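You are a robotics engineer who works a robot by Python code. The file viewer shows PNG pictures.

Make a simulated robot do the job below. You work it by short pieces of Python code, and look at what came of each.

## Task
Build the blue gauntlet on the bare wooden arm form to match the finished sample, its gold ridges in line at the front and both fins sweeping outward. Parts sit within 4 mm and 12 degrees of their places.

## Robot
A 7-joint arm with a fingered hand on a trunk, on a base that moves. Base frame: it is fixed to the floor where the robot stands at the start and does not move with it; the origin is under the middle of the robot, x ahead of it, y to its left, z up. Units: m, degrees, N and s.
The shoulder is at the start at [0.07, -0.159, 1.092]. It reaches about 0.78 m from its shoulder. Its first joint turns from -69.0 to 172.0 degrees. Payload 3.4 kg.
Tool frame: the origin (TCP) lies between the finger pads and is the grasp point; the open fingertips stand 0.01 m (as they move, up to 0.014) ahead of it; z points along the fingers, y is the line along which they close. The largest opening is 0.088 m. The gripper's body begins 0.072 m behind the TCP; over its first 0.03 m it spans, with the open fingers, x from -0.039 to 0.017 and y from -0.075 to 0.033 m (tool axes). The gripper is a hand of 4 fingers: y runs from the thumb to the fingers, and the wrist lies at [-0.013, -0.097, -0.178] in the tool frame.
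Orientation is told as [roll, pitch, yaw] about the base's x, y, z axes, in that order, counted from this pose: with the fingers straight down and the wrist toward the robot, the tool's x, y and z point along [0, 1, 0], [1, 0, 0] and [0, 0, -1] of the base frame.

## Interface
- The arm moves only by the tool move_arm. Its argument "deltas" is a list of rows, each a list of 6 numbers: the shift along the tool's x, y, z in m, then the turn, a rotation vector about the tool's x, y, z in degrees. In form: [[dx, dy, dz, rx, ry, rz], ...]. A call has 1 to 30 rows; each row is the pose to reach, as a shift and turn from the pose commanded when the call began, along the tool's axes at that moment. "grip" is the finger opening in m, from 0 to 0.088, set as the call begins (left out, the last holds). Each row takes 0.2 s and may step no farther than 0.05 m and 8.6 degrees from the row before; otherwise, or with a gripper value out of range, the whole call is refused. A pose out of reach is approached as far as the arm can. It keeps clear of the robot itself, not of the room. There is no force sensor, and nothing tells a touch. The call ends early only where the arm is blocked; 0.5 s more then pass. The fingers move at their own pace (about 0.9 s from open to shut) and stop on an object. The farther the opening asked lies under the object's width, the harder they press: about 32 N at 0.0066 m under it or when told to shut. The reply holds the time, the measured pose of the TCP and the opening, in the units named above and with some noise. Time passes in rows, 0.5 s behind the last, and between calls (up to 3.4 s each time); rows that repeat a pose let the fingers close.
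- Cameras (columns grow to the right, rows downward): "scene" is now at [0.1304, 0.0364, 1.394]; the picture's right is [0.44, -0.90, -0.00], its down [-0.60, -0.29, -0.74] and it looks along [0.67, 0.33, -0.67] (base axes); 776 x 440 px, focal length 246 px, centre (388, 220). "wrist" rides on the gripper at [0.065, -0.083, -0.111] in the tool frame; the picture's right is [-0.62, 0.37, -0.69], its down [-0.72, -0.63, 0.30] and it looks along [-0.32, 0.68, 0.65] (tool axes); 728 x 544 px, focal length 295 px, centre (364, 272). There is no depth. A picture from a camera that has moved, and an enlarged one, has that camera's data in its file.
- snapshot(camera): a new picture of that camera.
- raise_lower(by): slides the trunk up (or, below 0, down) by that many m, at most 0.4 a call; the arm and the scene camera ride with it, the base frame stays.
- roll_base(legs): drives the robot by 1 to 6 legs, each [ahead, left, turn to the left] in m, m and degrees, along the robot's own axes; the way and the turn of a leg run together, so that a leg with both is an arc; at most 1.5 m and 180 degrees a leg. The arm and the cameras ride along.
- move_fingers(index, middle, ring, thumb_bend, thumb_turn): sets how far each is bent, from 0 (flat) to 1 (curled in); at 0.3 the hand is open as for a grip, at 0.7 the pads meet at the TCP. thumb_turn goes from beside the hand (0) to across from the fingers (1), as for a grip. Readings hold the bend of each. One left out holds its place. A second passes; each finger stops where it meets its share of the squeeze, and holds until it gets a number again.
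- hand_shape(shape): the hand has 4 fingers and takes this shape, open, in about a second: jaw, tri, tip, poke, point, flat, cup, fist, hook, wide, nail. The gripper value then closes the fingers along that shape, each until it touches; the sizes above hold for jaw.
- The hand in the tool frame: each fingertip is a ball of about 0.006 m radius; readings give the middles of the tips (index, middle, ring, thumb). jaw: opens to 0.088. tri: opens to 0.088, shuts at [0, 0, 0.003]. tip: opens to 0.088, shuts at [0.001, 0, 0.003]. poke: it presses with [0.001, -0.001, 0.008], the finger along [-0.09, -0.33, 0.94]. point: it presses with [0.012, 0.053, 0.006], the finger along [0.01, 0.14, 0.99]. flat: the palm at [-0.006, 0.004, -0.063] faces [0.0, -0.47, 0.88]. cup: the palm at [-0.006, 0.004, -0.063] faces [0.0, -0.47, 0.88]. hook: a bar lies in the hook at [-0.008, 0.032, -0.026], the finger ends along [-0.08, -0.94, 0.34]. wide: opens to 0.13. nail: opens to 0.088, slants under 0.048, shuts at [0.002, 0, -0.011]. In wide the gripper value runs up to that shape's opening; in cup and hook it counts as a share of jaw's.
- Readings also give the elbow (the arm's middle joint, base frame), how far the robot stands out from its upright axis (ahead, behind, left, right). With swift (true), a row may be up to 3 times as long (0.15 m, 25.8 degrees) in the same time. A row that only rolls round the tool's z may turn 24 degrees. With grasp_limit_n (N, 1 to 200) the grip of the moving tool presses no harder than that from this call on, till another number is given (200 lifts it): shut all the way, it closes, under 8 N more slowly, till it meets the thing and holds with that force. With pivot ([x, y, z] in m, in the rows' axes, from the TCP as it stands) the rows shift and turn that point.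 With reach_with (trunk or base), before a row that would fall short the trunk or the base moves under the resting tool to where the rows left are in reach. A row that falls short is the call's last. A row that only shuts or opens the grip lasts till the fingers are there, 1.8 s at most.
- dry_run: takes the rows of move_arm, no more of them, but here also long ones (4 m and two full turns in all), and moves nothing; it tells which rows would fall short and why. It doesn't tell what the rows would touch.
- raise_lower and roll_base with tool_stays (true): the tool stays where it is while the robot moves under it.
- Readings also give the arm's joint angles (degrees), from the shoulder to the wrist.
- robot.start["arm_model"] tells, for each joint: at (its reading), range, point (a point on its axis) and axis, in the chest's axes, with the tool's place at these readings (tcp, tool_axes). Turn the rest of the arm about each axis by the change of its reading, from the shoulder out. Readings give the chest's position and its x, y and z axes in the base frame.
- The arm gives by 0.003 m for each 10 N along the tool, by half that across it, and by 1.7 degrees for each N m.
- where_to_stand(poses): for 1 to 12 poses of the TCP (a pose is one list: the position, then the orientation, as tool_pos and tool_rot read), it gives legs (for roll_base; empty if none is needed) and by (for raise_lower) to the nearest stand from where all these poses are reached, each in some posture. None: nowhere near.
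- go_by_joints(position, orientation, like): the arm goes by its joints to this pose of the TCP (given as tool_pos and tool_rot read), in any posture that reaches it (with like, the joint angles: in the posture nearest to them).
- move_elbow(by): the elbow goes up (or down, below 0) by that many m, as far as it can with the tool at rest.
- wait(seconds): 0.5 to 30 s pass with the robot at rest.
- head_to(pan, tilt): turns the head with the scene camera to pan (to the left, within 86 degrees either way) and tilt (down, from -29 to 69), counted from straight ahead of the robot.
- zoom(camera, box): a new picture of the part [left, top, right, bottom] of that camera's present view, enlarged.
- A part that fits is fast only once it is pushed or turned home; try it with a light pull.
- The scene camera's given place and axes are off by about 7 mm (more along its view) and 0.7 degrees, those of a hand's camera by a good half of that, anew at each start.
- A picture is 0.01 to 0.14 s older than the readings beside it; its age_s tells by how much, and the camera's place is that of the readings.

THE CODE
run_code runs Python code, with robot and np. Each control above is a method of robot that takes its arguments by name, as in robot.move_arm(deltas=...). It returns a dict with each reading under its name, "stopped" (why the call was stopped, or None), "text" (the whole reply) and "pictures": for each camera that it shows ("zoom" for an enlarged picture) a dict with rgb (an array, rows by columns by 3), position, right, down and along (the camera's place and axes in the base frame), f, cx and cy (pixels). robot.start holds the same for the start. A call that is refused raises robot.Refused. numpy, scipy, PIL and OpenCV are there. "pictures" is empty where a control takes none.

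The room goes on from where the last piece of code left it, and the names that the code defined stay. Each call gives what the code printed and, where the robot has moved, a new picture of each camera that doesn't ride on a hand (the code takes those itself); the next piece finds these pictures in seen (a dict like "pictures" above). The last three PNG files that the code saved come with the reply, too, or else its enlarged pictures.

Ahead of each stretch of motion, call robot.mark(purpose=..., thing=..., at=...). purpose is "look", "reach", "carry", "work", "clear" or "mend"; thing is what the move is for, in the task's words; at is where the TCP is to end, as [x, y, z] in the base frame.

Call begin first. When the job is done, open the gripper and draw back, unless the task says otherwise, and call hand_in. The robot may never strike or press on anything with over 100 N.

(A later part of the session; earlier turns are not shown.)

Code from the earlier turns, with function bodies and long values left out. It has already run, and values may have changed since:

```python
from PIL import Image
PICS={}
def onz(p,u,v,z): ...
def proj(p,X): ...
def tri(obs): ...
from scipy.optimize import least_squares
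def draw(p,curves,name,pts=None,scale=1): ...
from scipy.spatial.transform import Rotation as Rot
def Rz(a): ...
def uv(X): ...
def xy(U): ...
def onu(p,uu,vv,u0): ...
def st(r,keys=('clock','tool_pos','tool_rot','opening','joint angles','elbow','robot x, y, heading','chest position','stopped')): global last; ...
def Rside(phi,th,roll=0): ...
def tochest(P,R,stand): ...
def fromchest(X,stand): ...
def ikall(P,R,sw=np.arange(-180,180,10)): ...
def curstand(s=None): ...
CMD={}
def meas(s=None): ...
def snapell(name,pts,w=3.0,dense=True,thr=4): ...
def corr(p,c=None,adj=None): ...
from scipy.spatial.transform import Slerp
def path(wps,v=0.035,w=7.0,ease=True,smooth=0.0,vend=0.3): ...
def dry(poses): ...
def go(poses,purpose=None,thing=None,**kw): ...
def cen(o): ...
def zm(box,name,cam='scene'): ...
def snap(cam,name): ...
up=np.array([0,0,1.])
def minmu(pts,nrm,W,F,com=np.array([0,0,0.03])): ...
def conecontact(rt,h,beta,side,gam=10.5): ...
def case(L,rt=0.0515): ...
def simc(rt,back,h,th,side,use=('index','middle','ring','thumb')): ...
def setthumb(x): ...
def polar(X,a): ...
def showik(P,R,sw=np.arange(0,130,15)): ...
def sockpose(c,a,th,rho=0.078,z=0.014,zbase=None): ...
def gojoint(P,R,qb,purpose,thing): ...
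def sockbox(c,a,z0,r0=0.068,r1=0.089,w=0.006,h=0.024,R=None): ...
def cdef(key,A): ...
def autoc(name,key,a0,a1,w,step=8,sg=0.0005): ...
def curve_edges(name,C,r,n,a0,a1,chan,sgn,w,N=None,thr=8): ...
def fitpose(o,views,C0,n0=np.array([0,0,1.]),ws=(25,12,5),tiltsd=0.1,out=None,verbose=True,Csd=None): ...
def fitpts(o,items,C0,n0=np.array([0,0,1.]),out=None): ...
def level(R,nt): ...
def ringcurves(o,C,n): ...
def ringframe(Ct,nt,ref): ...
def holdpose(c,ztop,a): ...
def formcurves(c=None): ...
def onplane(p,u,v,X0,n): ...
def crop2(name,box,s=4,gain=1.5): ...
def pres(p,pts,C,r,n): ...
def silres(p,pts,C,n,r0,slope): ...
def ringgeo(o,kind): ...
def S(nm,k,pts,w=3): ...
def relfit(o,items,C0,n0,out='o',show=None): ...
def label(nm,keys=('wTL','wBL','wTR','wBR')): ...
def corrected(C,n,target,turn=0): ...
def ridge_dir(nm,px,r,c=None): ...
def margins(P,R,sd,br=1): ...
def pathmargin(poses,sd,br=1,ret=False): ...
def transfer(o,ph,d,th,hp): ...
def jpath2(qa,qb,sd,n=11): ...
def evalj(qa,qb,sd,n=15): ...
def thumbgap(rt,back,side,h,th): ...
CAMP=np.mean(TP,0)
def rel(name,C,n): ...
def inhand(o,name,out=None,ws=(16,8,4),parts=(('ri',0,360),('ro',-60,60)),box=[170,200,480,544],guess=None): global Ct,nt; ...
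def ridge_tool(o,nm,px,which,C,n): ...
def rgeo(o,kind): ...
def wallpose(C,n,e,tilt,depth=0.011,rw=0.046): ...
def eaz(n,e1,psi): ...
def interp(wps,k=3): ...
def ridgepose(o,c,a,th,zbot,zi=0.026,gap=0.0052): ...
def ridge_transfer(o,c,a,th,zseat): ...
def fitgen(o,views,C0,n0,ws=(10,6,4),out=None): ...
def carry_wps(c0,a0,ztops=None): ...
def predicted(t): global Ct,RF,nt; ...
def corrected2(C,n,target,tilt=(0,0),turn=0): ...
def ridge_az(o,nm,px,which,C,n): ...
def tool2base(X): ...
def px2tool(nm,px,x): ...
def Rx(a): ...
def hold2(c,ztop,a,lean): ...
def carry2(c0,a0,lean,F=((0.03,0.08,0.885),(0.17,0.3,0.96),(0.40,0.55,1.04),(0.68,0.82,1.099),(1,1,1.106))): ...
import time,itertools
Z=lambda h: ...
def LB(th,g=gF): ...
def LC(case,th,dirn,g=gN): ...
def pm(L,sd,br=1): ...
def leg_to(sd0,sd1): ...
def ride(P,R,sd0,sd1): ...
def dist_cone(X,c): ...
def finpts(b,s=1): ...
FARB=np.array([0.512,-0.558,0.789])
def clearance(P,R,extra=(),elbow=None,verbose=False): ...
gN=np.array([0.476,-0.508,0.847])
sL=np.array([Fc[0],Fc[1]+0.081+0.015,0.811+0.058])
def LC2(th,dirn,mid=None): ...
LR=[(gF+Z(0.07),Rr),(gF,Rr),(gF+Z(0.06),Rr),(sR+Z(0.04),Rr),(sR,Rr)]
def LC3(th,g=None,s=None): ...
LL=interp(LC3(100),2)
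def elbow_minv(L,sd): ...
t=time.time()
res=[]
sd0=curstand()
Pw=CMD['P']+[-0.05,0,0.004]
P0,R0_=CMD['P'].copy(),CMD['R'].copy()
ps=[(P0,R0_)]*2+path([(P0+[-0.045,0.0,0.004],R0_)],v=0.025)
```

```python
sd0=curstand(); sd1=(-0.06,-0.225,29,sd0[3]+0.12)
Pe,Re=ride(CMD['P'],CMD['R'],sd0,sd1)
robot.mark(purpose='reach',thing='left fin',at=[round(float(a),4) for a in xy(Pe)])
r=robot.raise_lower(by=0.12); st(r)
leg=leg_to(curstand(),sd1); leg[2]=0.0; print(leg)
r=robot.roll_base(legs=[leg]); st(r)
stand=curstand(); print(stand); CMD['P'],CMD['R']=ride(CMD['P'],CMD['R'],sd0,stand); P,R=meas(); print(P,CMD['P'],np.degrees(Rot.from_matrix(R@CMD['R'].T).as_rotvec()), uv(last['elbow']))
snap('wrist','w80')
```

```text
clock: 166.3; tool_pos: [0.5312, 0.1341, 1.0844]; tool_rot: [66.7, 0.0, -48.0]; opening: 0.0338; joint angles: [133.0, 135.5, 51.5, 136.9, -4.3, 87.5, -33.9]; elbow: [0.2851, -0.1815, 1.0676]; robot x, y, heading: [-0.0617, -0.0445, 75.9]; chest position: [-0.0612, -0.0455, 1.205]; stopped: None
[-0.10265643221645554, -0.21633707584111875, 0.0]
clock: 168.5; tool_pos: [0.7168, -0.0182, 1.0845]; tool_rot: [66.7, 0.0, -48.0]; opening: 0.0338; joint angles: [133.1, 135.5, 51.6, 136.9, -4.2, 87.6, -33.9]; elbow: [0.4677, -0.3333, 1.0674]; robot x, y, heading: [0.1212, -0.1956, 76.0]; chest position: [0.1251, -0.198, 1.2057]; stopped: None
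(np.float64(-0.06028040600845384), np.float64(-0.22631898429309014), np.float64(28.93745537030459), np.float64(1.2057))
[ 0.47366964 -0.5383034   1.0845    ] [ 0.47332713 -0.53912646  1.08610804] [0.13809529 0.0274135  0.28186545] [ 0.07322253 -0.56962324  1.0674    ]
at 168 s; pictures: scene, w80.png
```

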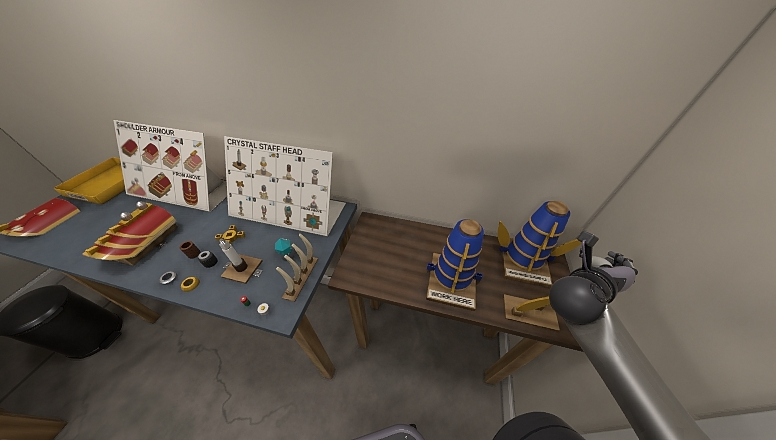

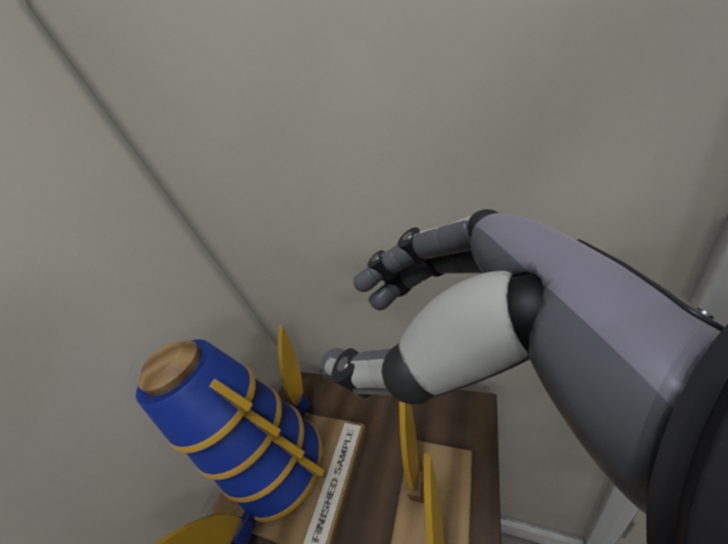

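```python
zm([410,205,590,315],'s80g'); zm([420,245,492,300],'s80sock'); zm([495,280,570,335],'s80fin')
```

```text
at 168 s; pictures: s80g.png, s80sock.png, s80fin.png
```

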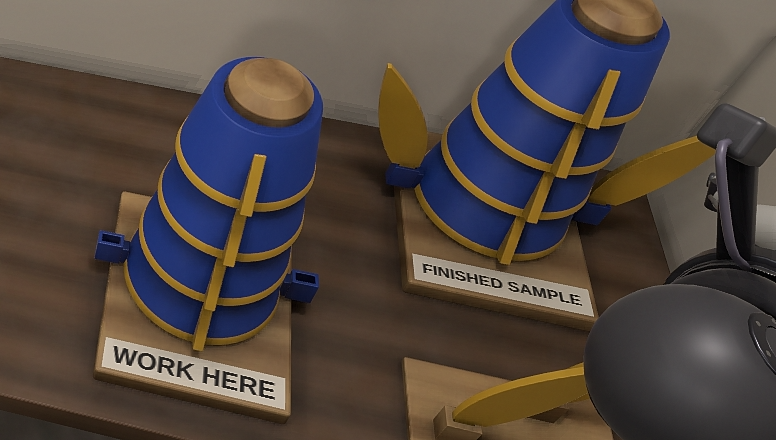

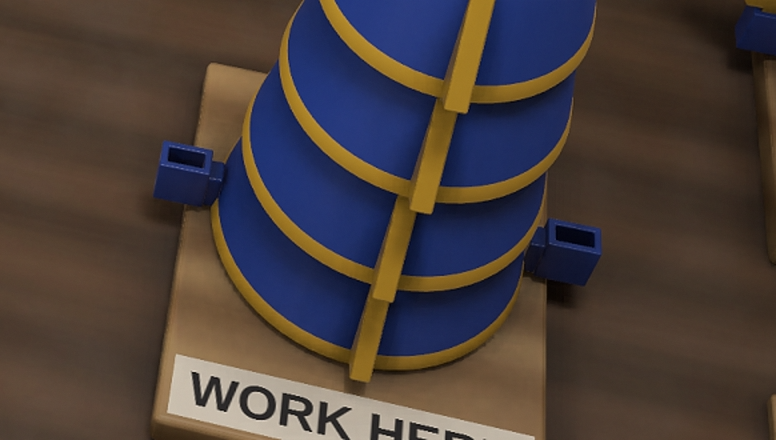

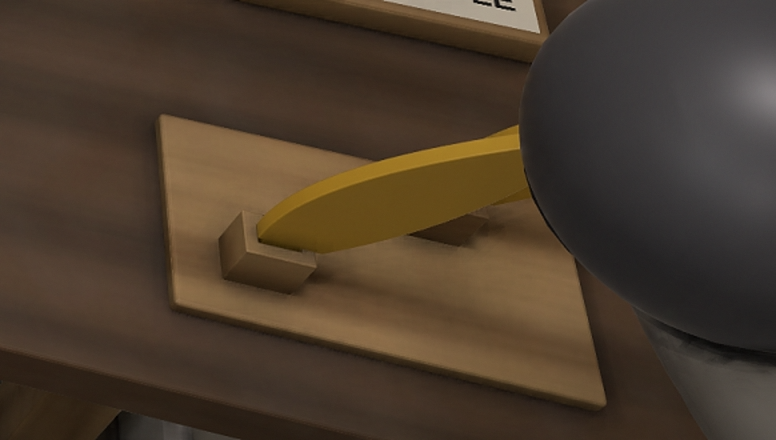

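```python
a=crop2('s80sock',[145,125,235,215],5,2.2); b=crop2('s80sock',[520,205,610,295],5,2.2); Image.fromarray(np.hstack([a,b])).save('o0.png')
a=crop2('s80fin',[210,195,330,305],5,1.6); b=crop2('a_fins',[270,280,390,390],5,1.6); Image.fromarray(np.hstack([a,b])).save('o1.png')
a=crop2('w75z',[615,35,705,125],5,2.0); b=crop2('s78z',[15,315,105,405],5,2.2); Image.fromarray(np.hstack([a,b])).save('o2.png')
```

```text
at 168 s; pictures: o0.png, o1.png, o2.png
```

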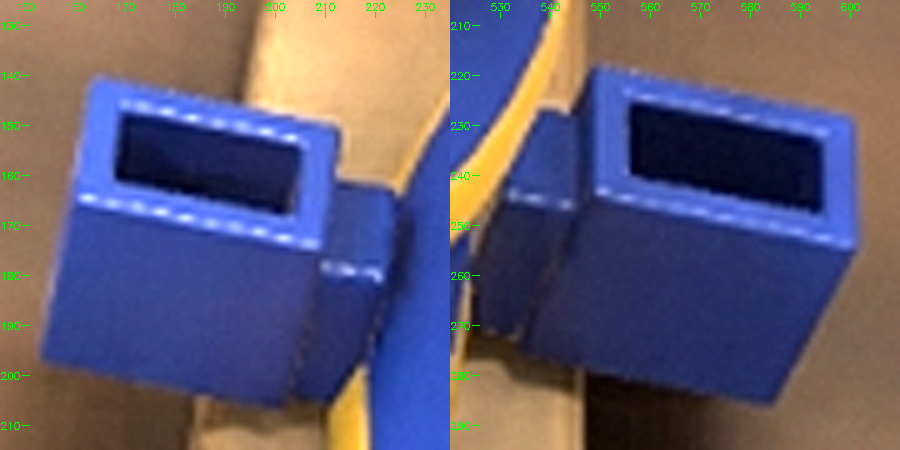

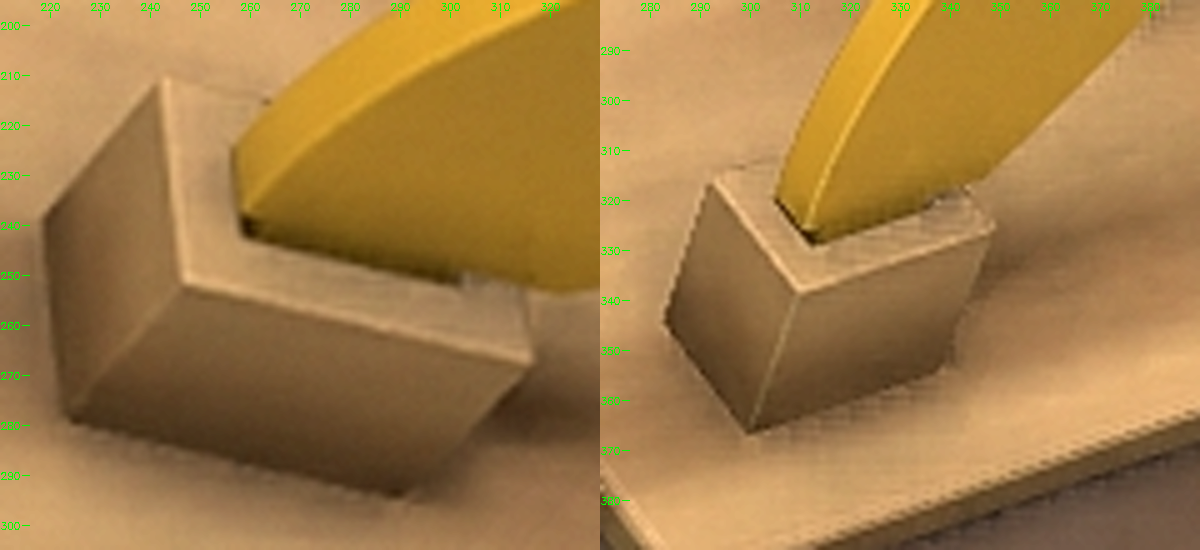

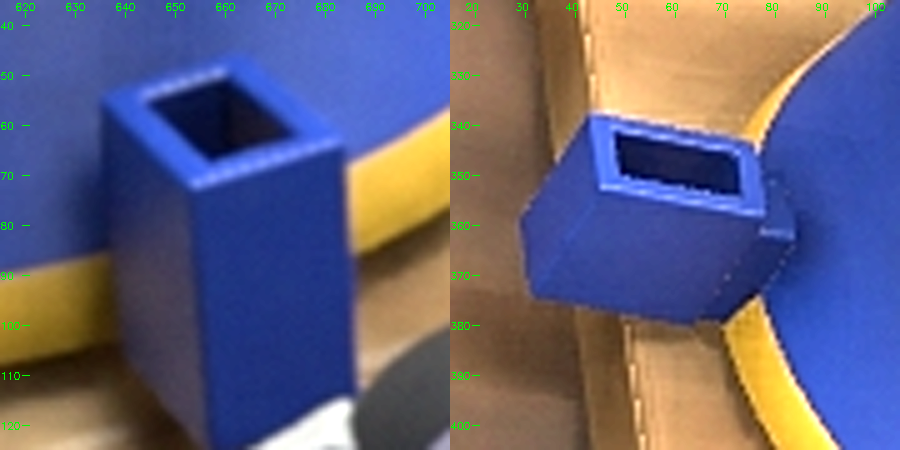

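```python
def T(*obs):
    X=tri([(corr(n_),q[0]-0.4,q[1]-0.4) for n_,q in obs]); X=X[0] if isinstance(X,tuple) else X
    e=[np.linalg.norm(proj(corr(n_),X)-(np.array(q)-0.4))*np.linalg.norm(X-PICS[n_]['position'])/PICS[n_]['f']*1000 for n_,q in obs]
    return uv(X).round(4),np.round(e,1)
print('left slot')
for a,b,c in (((169,146),(657,67),(48.5,341.5)),((205.5,153),(643.5,54.5),(73,346)),((204,168),(660.5,49.5),(73,354)),((168,161),(674.5,62),(49,349.5))):
    print(T(('s80sock',a),('w75z',b),('s78z',c)))
print('block')
for a,b in (((242.5,211),(292,316)),((247,251.5),(310,338)),((316.5,267.5),(349,325)),((258.5,242),(312,329)),((302.5,252),(336,320.5)),((224,279),(300,366))):
    print(T(('s80fin',a),('a_fins',b)))
```

```text
left slot
(array([ 0.5633, -0.2103,  0.8061]), array([0.3, 0.7, 0.5]))
(array([ 0.5634, -0.2255,  0.8059]), array([0.5, 1. , 0.6]))
(array([ 0.5564, -0.2252,  0.8058]), array([0.7, 0.9, 0.8]))
(array([ 0.5563, -0.2104,  0.8058]), array([0.5, 0.8, 0.7]))
block
(array([ 0.485 , -0.4802,  0.7902]), array([0.4, 0.3]))
(array([ 0.4682, -0.4795,  0.7918]), array([0.5, 0.4]))
(array([ 0.4679, -0.5035,  0.7921]), array([0.5, 0.4]))
(array([ 0.4731, -0.4841,  0.7916]), array([0.4, 0.3]))
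(array([ 0.4737, -0.4998,  0.7907]), array([0.5, 0.5]))
(array([ 0.469 , -0.4803,  0.7666]), array([0.6, 0.5]))
at 168 s; pictures: none, as the robot has not moved
```

```python
print('right slot',[uv(onz(corr('s80sock'),a-0.4,b-0.4,0.806)).round(4) for a,b in ((556,224),(594.5,232),(594.5,247.5),(556,239.5))])
print('left slot',[uv(onz(corr('s80sock'),a-0.4,b-0.4,0.806)).round(4) for a,b in ((169,146),(205.5,153),(204,168),(168,161))])
slotL=np.array([0.5599,-0.2179,0.806]); slotN=np.array([0.4765,-0.492,0.791])
gN=slotN+[0,-0.015,0.056]; sL=slotL+[0,0.015,0.056]; Rn=Rside(-90,100)
pre=(gN+[0,-0.004,0.075],Rn)
sl=Slerp([0,1],Rot.from_matrix([CMD['R'],Rn])); print(np.degrees((Rot.from_matrix(Rn)*Rot.from_matrix(CMD['R']).inv()).magnitude()))
wps=[(np.array([0.475,-0.52,1.0]),sl(0.72).as_matrix()),pre]
ps=path(wps,v=0.035,w=8,smooth=1); dry(ps)
print(min(clearance(P,R,[finpts(FARB),finpts(slotN)]) for P,R in ps), elbow_minv(ps,stand))
m,seq=pathmargin(ps+[(gN,Rn)],stand,ret=True); print(m,[ (s,np.round(q)) for s,q in seq[::4]])
L=LC3(100); dry([ps[len(ps)//2],pre]+interp(L[1:],2))
```

```text
right slot [array([ 0.5649, -0.3676,  0.806 ]), array([ 0.5649, -0.3828,  0.806 ]), array([ 0.5574, -0.3826,  0.806 ]), array([ 0.5574, -0.3676,  0.806 ])]
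left slot [array([ 0.5637, -0.2104,  0.806 ]), array([ 0.564 , -0.2256,  0.806 ]), array([ 0.5565, -0.2259,  0.806 ]), array([ 0.5562, -0.2109,  0.806 ])]
109.13140890043269
16 rows: every row is in reach
fingertips at the last pose, as now bent (base frame): [[0.688, -0.018, 0.916], [0.677, -0.008, 0.919], [0.693, 0.017, 0.97], [0.714, 0.022, 0.918]]
(np.float64(0.019), (0, 'x1')) -0.609
7.879696723189966 [(np.float64(-30.0), array([137.,   4., -50., 136.,  22.,  46., 100.])), (np.float64(-30.0), array([140.,  -1., -50., 123., 113.,  12.,  18.])), (np.float64(-7.5), array([146.,  21., -39., 100., 150.,  48., -18.])), (np.float64(15.0), array([135.,  49., -20.,  69., 153.,  81., -15.])), (np.float64(22.5), array([ 85.,  57.,  25.,  34., 153.,  94., -17.]))]
21 rows: every row is in reach
fingertips at the last pose, as now bent (base frame): [[0.538, 0.296, 0.857], [0.548, 0.286, 0.859], [0.533, 0.261, 0.911], [0.512, 0.256, 0.858]]
at 168 s; pictures: scene
```

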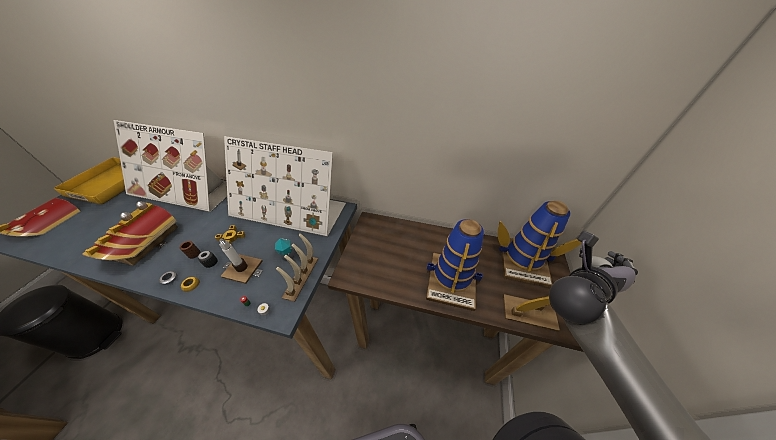

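```python
go(ps,'reach','left fin')
snap('wrist','w81'); zm([200,180,520,420],'w81z',cam='wrist')
```

```text
clock: 172.4; opening: 0.0338; joint angles: [97.4, 72.2, 50.9, 49.6, 122.3, 104.4, -3.5]; stopped: None
at [ 0.4786 -0.5083  0.9197] err mm [ 2.1  2.7 -2.3] deg [ 0.  -0.5  0.4] elbow [ 0.3 -0.5  1.2]
at 172 s; pictures: scene, w81.png, w81z.png
```

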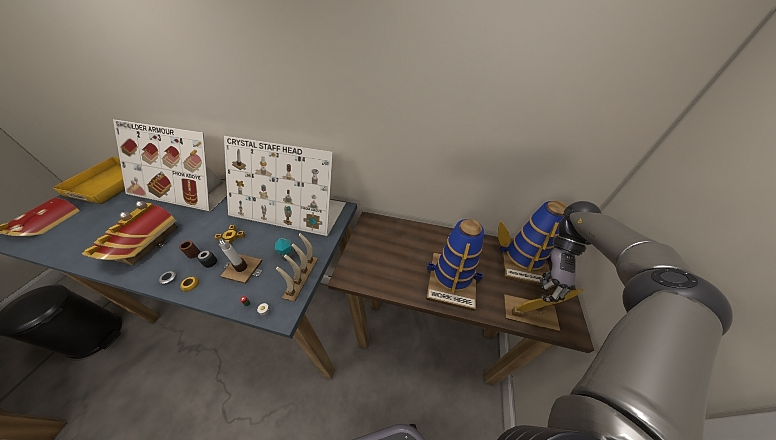

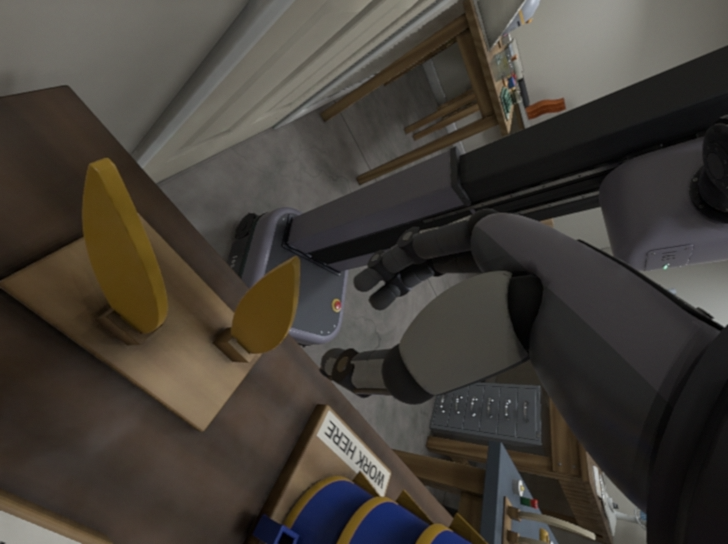

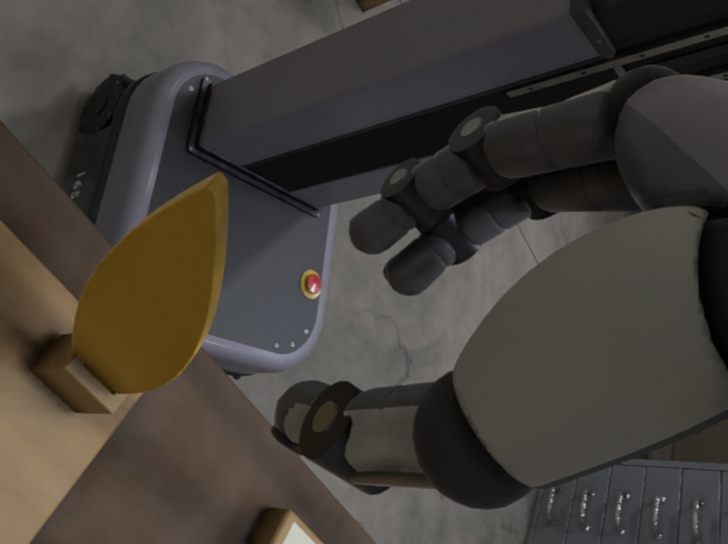

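```python
zm([210,245,320,375],'w81f',cam='wrist'); zm([60,145,190,355],'w81g',cam='wrist')
p=corr('a_fins')
inner=[(313,323),(319,303),(331,280),(350,255),(378,223),(412,191),(445,164),(470,147)]
outer=[(475,151),(468,169),(450,198),(425,232),(395,266),(368,296),(347,316)]
ei=snapell('a_fins',inner,3,thr=1.5); eo=snapell('a_fins',outer,3,thr=2.5)
OI=np.array([onu(p,*q,0.474) for q in ei]); OO=np.array([onu(p,*q,0.474) for q in eo])
print(OI[:,1:].round(4).tolist()); print(OO[:,1:].round(4).tolist())
O=np.vstack([OI,OO])
cur=lambda du,O=O:np.array([xy(x+[du,0,0]) for x in O])
draw(corr('w81f'),[cur(0),cur(0.005)],'o0'); draw(corr('s74fins'),[cur(0),cur(0.005)],'o1')
```

```text
[[-0.4844, 0.7954], [-0.4842, 0.8036], [-0.4851, 0.8108], [-0.4985, 0.8512], [-0.5349, 0.8934], [-0.5474, 0.9011]]
[[-0.5503, 0.8986], [-0.5528, 0.8903], [-0.5506, 0.8851], [-0.5355, 0.8412], [-0.5332, 0.8359], [-0.5309, 0.8305], [-0.5282, 0.8254], [-0.5255, 0.8203], [-0.5224, 0.8156], [-0.5194, 0.8107], [-0.5163, 0.8058], [-0.513, 0.8012], [-0.5098, 0.7965], [-0.5062, 0.7921]]
at 172 s; pictures: w81g.png, o0.png, o1.png
```

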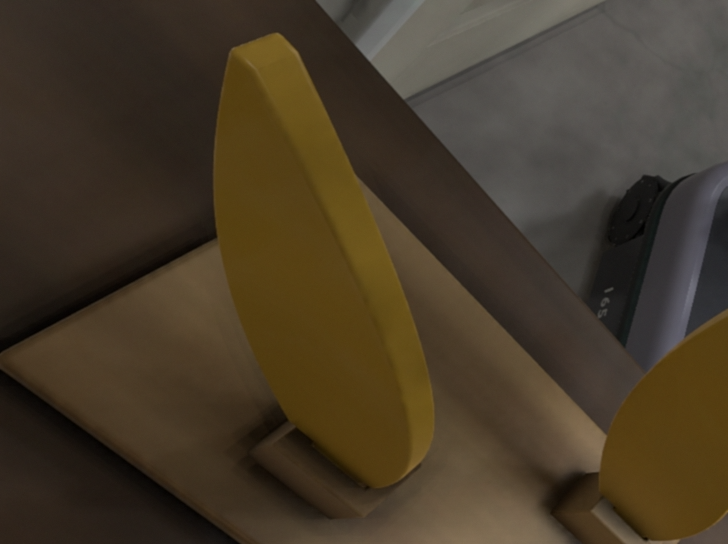

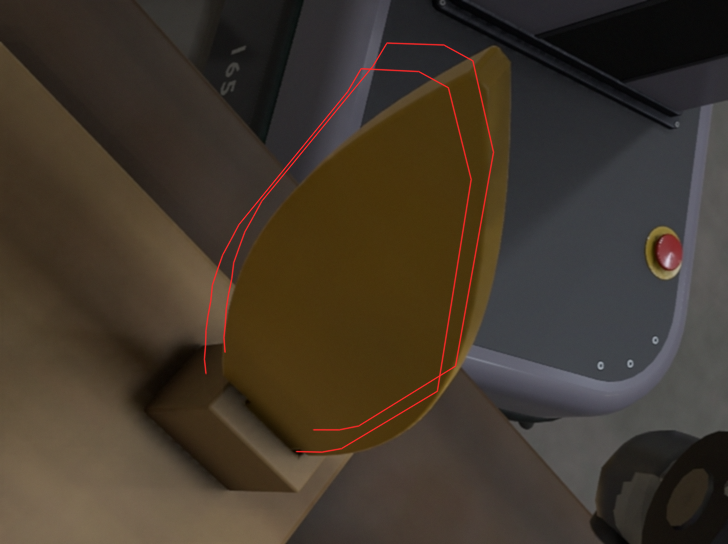

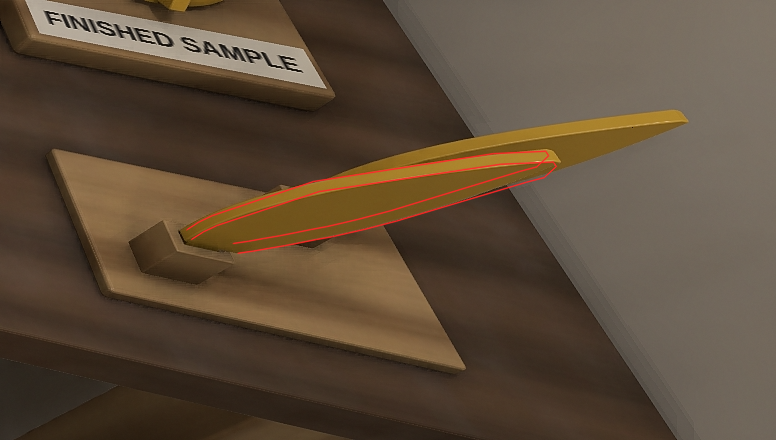

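```python
print('tip near face, outer corner',T(('a_fins',(475.5,151)),('s74fins',(560,162))),'inner corner',T(('a_fins',(471,146)),('s74fins',(553,160))))
obs=[('w81f',(210,405),(0.485,-0.5037,0.791)),('w81f',(297,491),(0.485,-0.4797,0.791)),('w81f',(148,408),(0.485,-0.5037,0.766)),('w81f',(229,490),(0.485,-0.4797,0.766)),
('w81f',(299,453),(0.480,-0.4842,0.791)),('w81f',(246,401),(0.480,-0.4995,0.791)),('w81f',(497,46),(0.474,-0.5505,0.899)),('w81f',(510,57),(0.474,-0.547,0.902))]
def shiftfit(obs):
    f=lambda d:np.concatenate([(proj(corr(n_),xy(np.array(X)+d))-q)*np.linalg.norm(xy(np.array(X))-PICS[n_]['position'])/PICS[n_]['f']*1000 for n_,q,X in obs])
    s=least_squares(lambda d:np.r_[f(d),d/0.004],np.zeros(3),x_scale=0.001); print('shift mm',(s.x*1000).round(1),'res',f(s.x).round(1)); return s.x
d=shiftfit(obs)
def bycmd(nm,X):
    Xt,_=rel(nm,xy(np.array(X)),up); return CMD['P']+CMD['R']@Xt
print('grasp point by command',bycmd('w81f',gN+d),'nominal',gN)
print('axes by command',np.round([CMD['R']@rel('w81f',xy(gN),xy(np.array(a,float)))[1] for a in np.eye(3)],4))
```

```text
tip near face, outer corner (array([ 0.4686, -0.5424,  0.9072]), array([0.8, 1.5])) inner corner (array([ 0.4776, -0.5513,  0.8983]), array([0.3, 0.5]))
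Traceback (most recent call last):
  File "code169", line 8, in <module>
    d=shiftfit(obs)
  File "code169", line 7, in shiftfit
    s=least_squares(lambda d:np.r_[f(d),d/0.004],np.zeros(3),x_scale=0.001); print('shift mm',(s.x*1000).round(1),'res',f(s.x).round(1)); return s.x
  File "code169", line 7, in <lambda>
    s=least_squares(lambda d:np.r_[f(d),d/0.004],np.zeros(3),x_scale=0.001); print('shift mm',(s.x*1000).round(1),'res',f(s.x).round(1)); return s.x
                             ~~~~~^^^^^^^^^^^^^^
ValueError: all the input arrays must have same number of dimensions, but the array at index 0 has 2 dimension(s) and the array at index 1 has 1 dimension(s)
at 172 s; pictures: none, as the robot has not moved
```

```python
def shiftfit(obs):
    f=lambda d:np.concatenate([(proj(corr(n_),xy(np.array(X)+d)).ravel()-q)*np.linalg.norm(xy(np.array(X))-PICS[n_]['position'])/PICS[n_]['f']*1000 for n_,q,X in obs])
    s=least_squares(lambda d:np.r_[f(d),d/0.004],np.zeros(3),x_scale=0.001); print('shift mm',(s.x*1000).round(1),'res',f(s.x).round(1)); return s.x
d=shiftfit(obs); d6=shiftfit(obs[:6])
def bycmd(nm,X):
    Xt,_=rel(nm,xy(np.array(X)),up); return CMD['P']+CMD['R']@Xt
print('grasp point by command',bycmd('w81f',gN+d),'nominal',gN)
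print('axes by command',np.round([CMD['R']@rel('w81f',xy(gN),xy(np.array(a,float)))[1] for a in np.eye(3)],4))
print(PICS['w81f']['age_s'] if 'age_s' in PICS['w81f'] else None, uv(PICS['w81f']['position']), CMD['P']+CMD['R']@CAMP)
```

```text
shift mm [-2.1  2.   2.6] res [ 0.4  0.3  0.8  0.  -0.9  0.4  0.3 -0.2  0.6  0.1  0.1 -0.2 -2.2 -0.7
  0.5  0.3]
shift mm [-2.7  2.6  0.7] res [ 0.2  0.3  0.4 -0.1 -0.9  0.4  0.1 -0.4  0.3  0.  -0.1 -0.2]
grasp point by command [ 0.47290876 -0.50897655  0.85167729] nominal [ 0.4765 -0.507   0.847 ]
axes by command [[ 9.999e-01 -5.100e-03 -7.900e-03]
 [ 5.000e-03  1.000e+00 -8.000e-04]
 [ 7.900e-03  8.000e-04  9.999e-01]]
0.046 [ 0.56097865 -0.59020078  1.0185    ] [ 0.56042031 -0.59443274  1.01995159]
at 172 s; pictures: none, as the robot has not moved
```

```python
A=np.array([CMD['R']@rel('w81f',xy(gN),xy(np.array(a,float)))[1] for a in np.eye(3)]).T; A=Rot.from_matrix(A).as_matrix()
Pg=np.array([0.4729,-0.5088,0.851]); Rg=A@Rn
ps=path([(Pg+[0,-0.001,0.045],Rg),(Pg,Rg)],v=0.025,smooth=1); dry(ps)
go(ps,'reach','left fin')
zm([230,150,510,400],'w82z',cam='wrist'); zm([500,255,590,330],'s82z')
print(last['fingertips'])
```

```text
5 rows: every row is in reach
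fingertips at the last pose, as now bent (base frame): [[0.684, -0.019, 0.845], [0.673, -0.009, 0.848], [0.689, 0.016, 0.899], [0.71, 0.021, 0.846]]
clock: 174.7; opening: 0.0338; joint angles: [80.7, 64.2, 50.8, 38.6, 132.2, 97.1, -10.5]; stopped: None
at [ 0.474  -0.5073  0.851 ] err mm [1.1 1.5 0. ] deg [-0.05 -0.25  0.59] elbow [ 0.31 -0.47  1.16]
[[0.008, 0.0223, 0.0025], [-0.0067, 0.0232, 0.0028], [-0.0215, -0.0061, -0.0469], [-0.0007, -0.0237, 0.0031]]
at 175 s; pictures: scene, w82z.png, s82z.png
```

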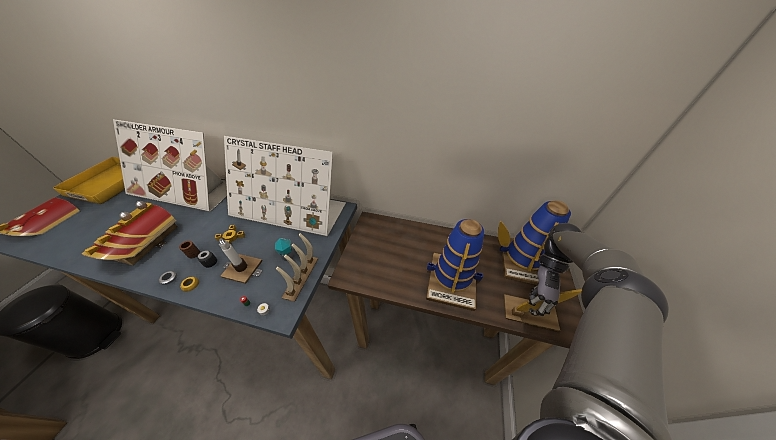

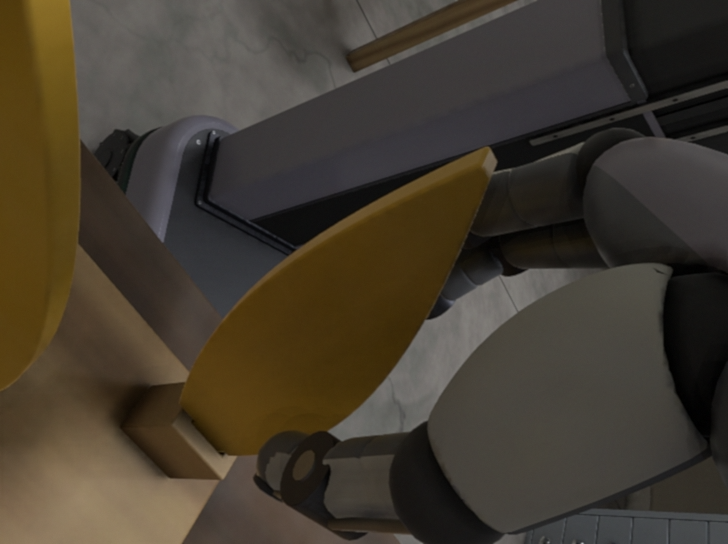

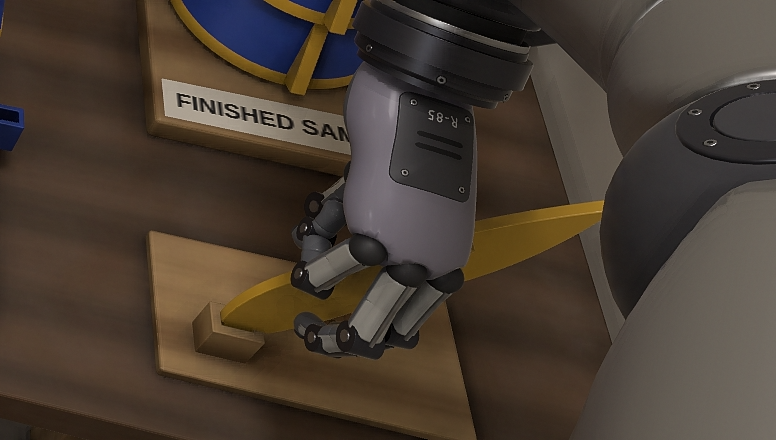

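```python
zm([268,318,338,378],'w82b',cam='wrist'); zm([385,200,445,250],'w82t',cam='wrist')
obs=[('w82z',(172,422),(0.485,-0.5037,0.791)),('w82z',(222,479),(0.485,-0.4797,0.791)),('w82z',(123,427),(0.485,-0.5037,0.766)),('w82z',(170,477),(0.485,-0.4797,0.766)),
('w82z',(225,455),(0.480,-0.4842,0.791)),('w82z',(190,420),(0.480,-0.4995,0.791)),('w82z',(487,147),(0.474,-0.5505,0.899)),('w82z',(497,163),(0.474,-0.547,0.902))]
d=shiftfit(obs); print('grasp point in tool',rel('w82z',xy(gN+d),up)[0].round(4))
print('tip by two wrist views',T(('w81f',(497,46)),('w82z',(487,147))),T(('w81f',(510,57)),('w82z',(497,163))))
print('block by two wrist views',T(('w81f',(297,491)),('w82z',(222,479))),T(('w81f',(148,408)),('w82z',(123,427))))
```

```text
shift mm [-2.3  1.7  1.8] res [ 0.5  0.8  0.9  0.1 -0.9  0.1  0.1  0.2 -0.1 -0.   0.9  0.1 -2.2 -0.4
  0.6 -0.8]
grasp point in tool [-0.0009 -0.0017  0.0003]
tip by two wrist views (array([ 0.4705, -0.547 ,  0.9019]), array([0.3, 0.3])) (array([ 0.4706, -0.5446,  0.9024]), array([0.3, 0.3]))
block by two wrist views (array([ 0.4814, -0.4761,  0.7887]), array([0.2, 0.2])) (array([ 0.4813, -0.5006,  0.7659]), array([0., 0.]))
at 175 s; pictures: w82b.png, w82t.png
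```

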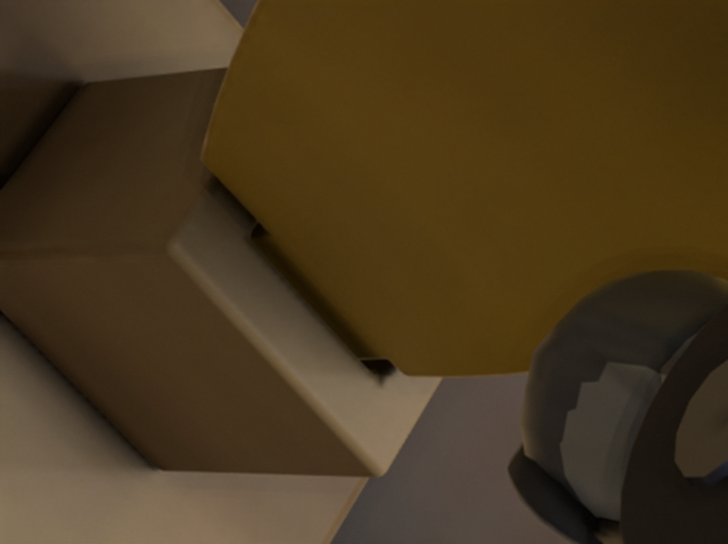

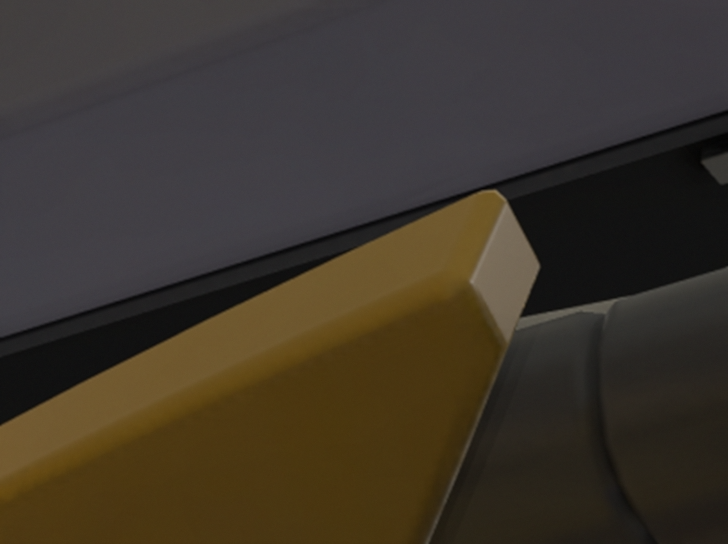

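```python
go([(Pg,Rg)],'reach','left fin',grip=0.0)
print(last['fingertips'],last['bend'])
zm([230,150,510,400],'w83z',cam='wrist'); zm([500,255,590,330],'s83z')
```

```text
clock: 176.5; opening: 0.0002; joint angles: [80.7, 64.1, 50.9, 38.6, 132.2, 97.1, -10.5]; stopped: None
at [ 0.4742 -0.5069  0.8505] err mm [ 1.3  1.9 -0.5] deg [-0.05 -0.15  0.59] elbow [ 0.31 -0.48  1.16]
[[0.0067, 0.0065, 0.0033], [-0.007, 0.0041, 0.0035], [-0.0212, -0.0065, -0.0495], [0.0002, -0.0069, 0.002]] [0.7, 0.7, 0.97, 0.69, 1.0]
at 177 s; pictures: scene, w83z.png, s83z.png
```

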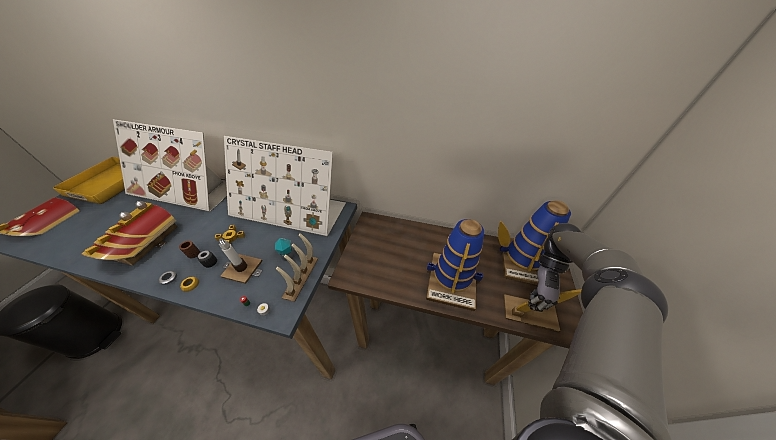

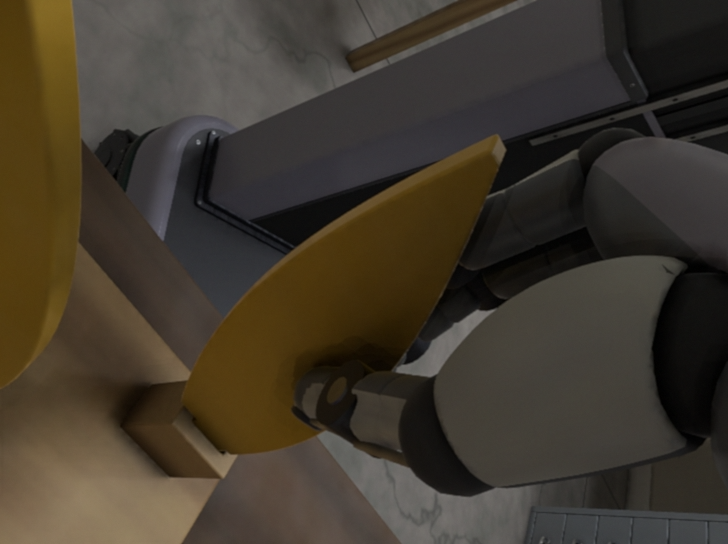

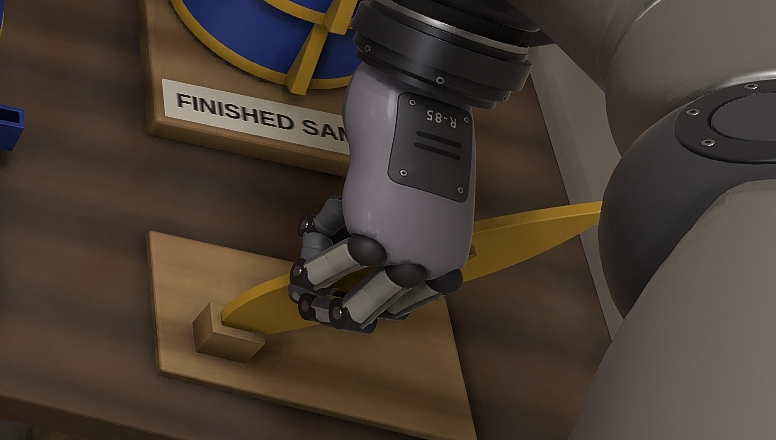

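```python
upc=A@up
ps=path([(Pg+upc*0.042,Rg)],v=0.012)
go(ps,'carry','left fin')
print(last['fingertips'],last['bend'])
zm([230,150,510,400],'w84z',cam='wrist'); zm([500,255,590,330],'s84z'); zm([268,318,338,378],'w84b',cam='wrist')
```

```text
clock: 178.2; opening: 0.0; joint angles: [91.7, 69.9, 50.0, 47.1, 125.9, 101.0, -5.5]; stopped: None
at [ 0.4741 -0.5068  0.8918] err mm [ 0.9  1.9 -1.2] deg [-0.05 -0.25  0.59] elbow [ 0.31 -0.5   1.19]
[[0.0077, 0.0055, 0.0031], [-0.007, 0.0041, 0.0035], [-0.0209, -0.0045, -0.0552], [0.0002, -0.0069, 0.002]] [0.7, 0.7, 1.0, 0.69, 1.0]
at 178 s; pictures: scene, w84z.png, s84z.png, w84b.png
```

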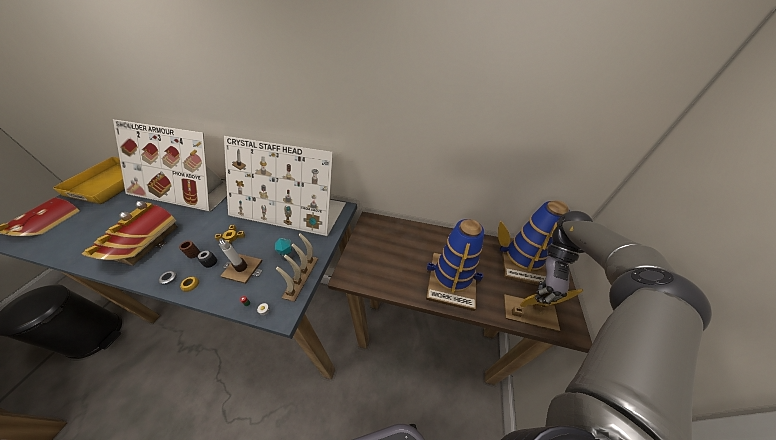

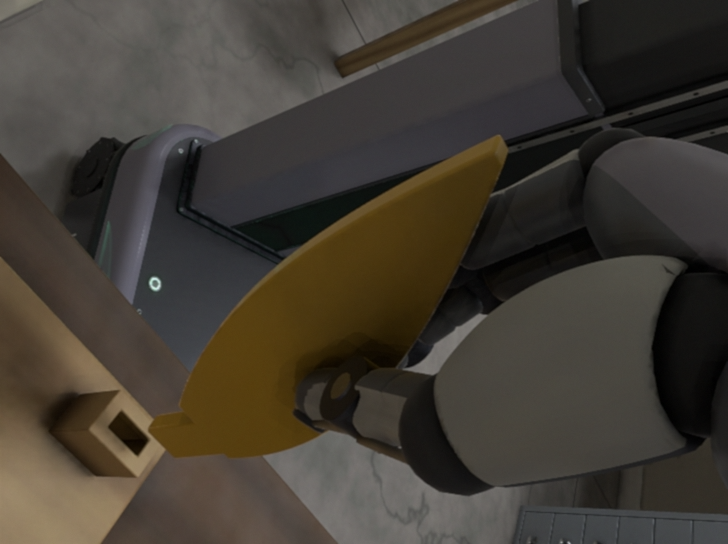

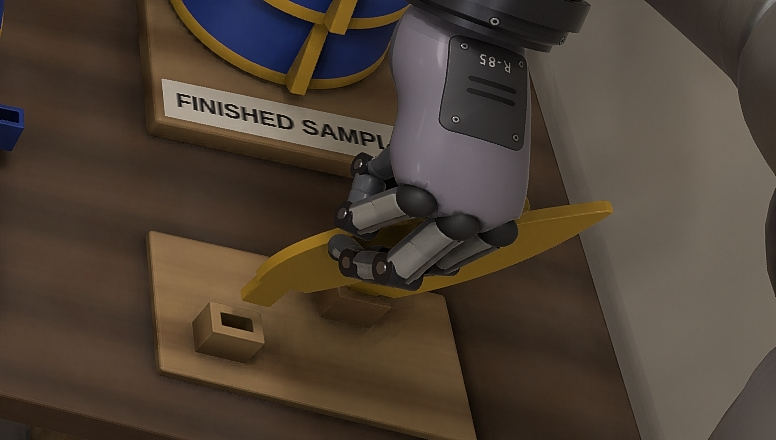

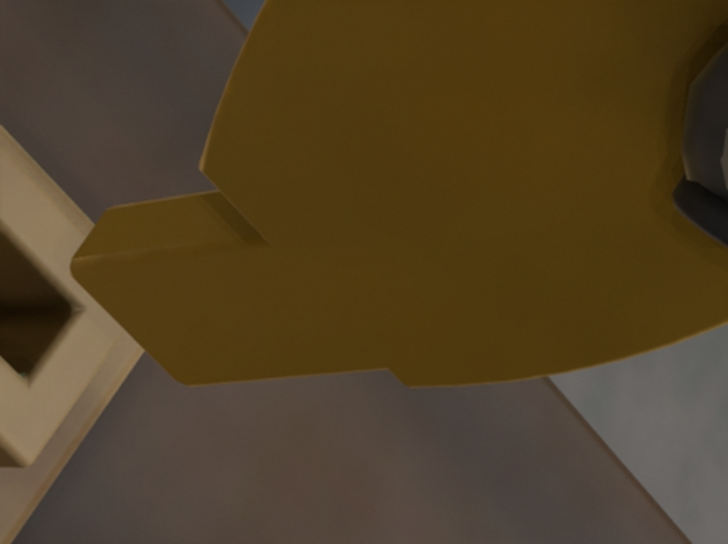

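```python
zm([495,288,555,322],'s84t'); zm([245,315,345,390],'w84s',cam='wrist'); zm([385,200,445,250],'w84t',cam='wrist')
Image.fromarray(crop2('s84t',[250,130,460,310],4,1.8)).save('o0.png')
Image.fromarray(crop2('w84s',[30,100,470,400],2,2.2)).save('o1.png')
Image.fromarray(crop2('w84t',[440,80,680,300],3,1.8)).save('o2.png')
```

```text
at 178 s; pictures: o0.png, o1.png, o2.png
```

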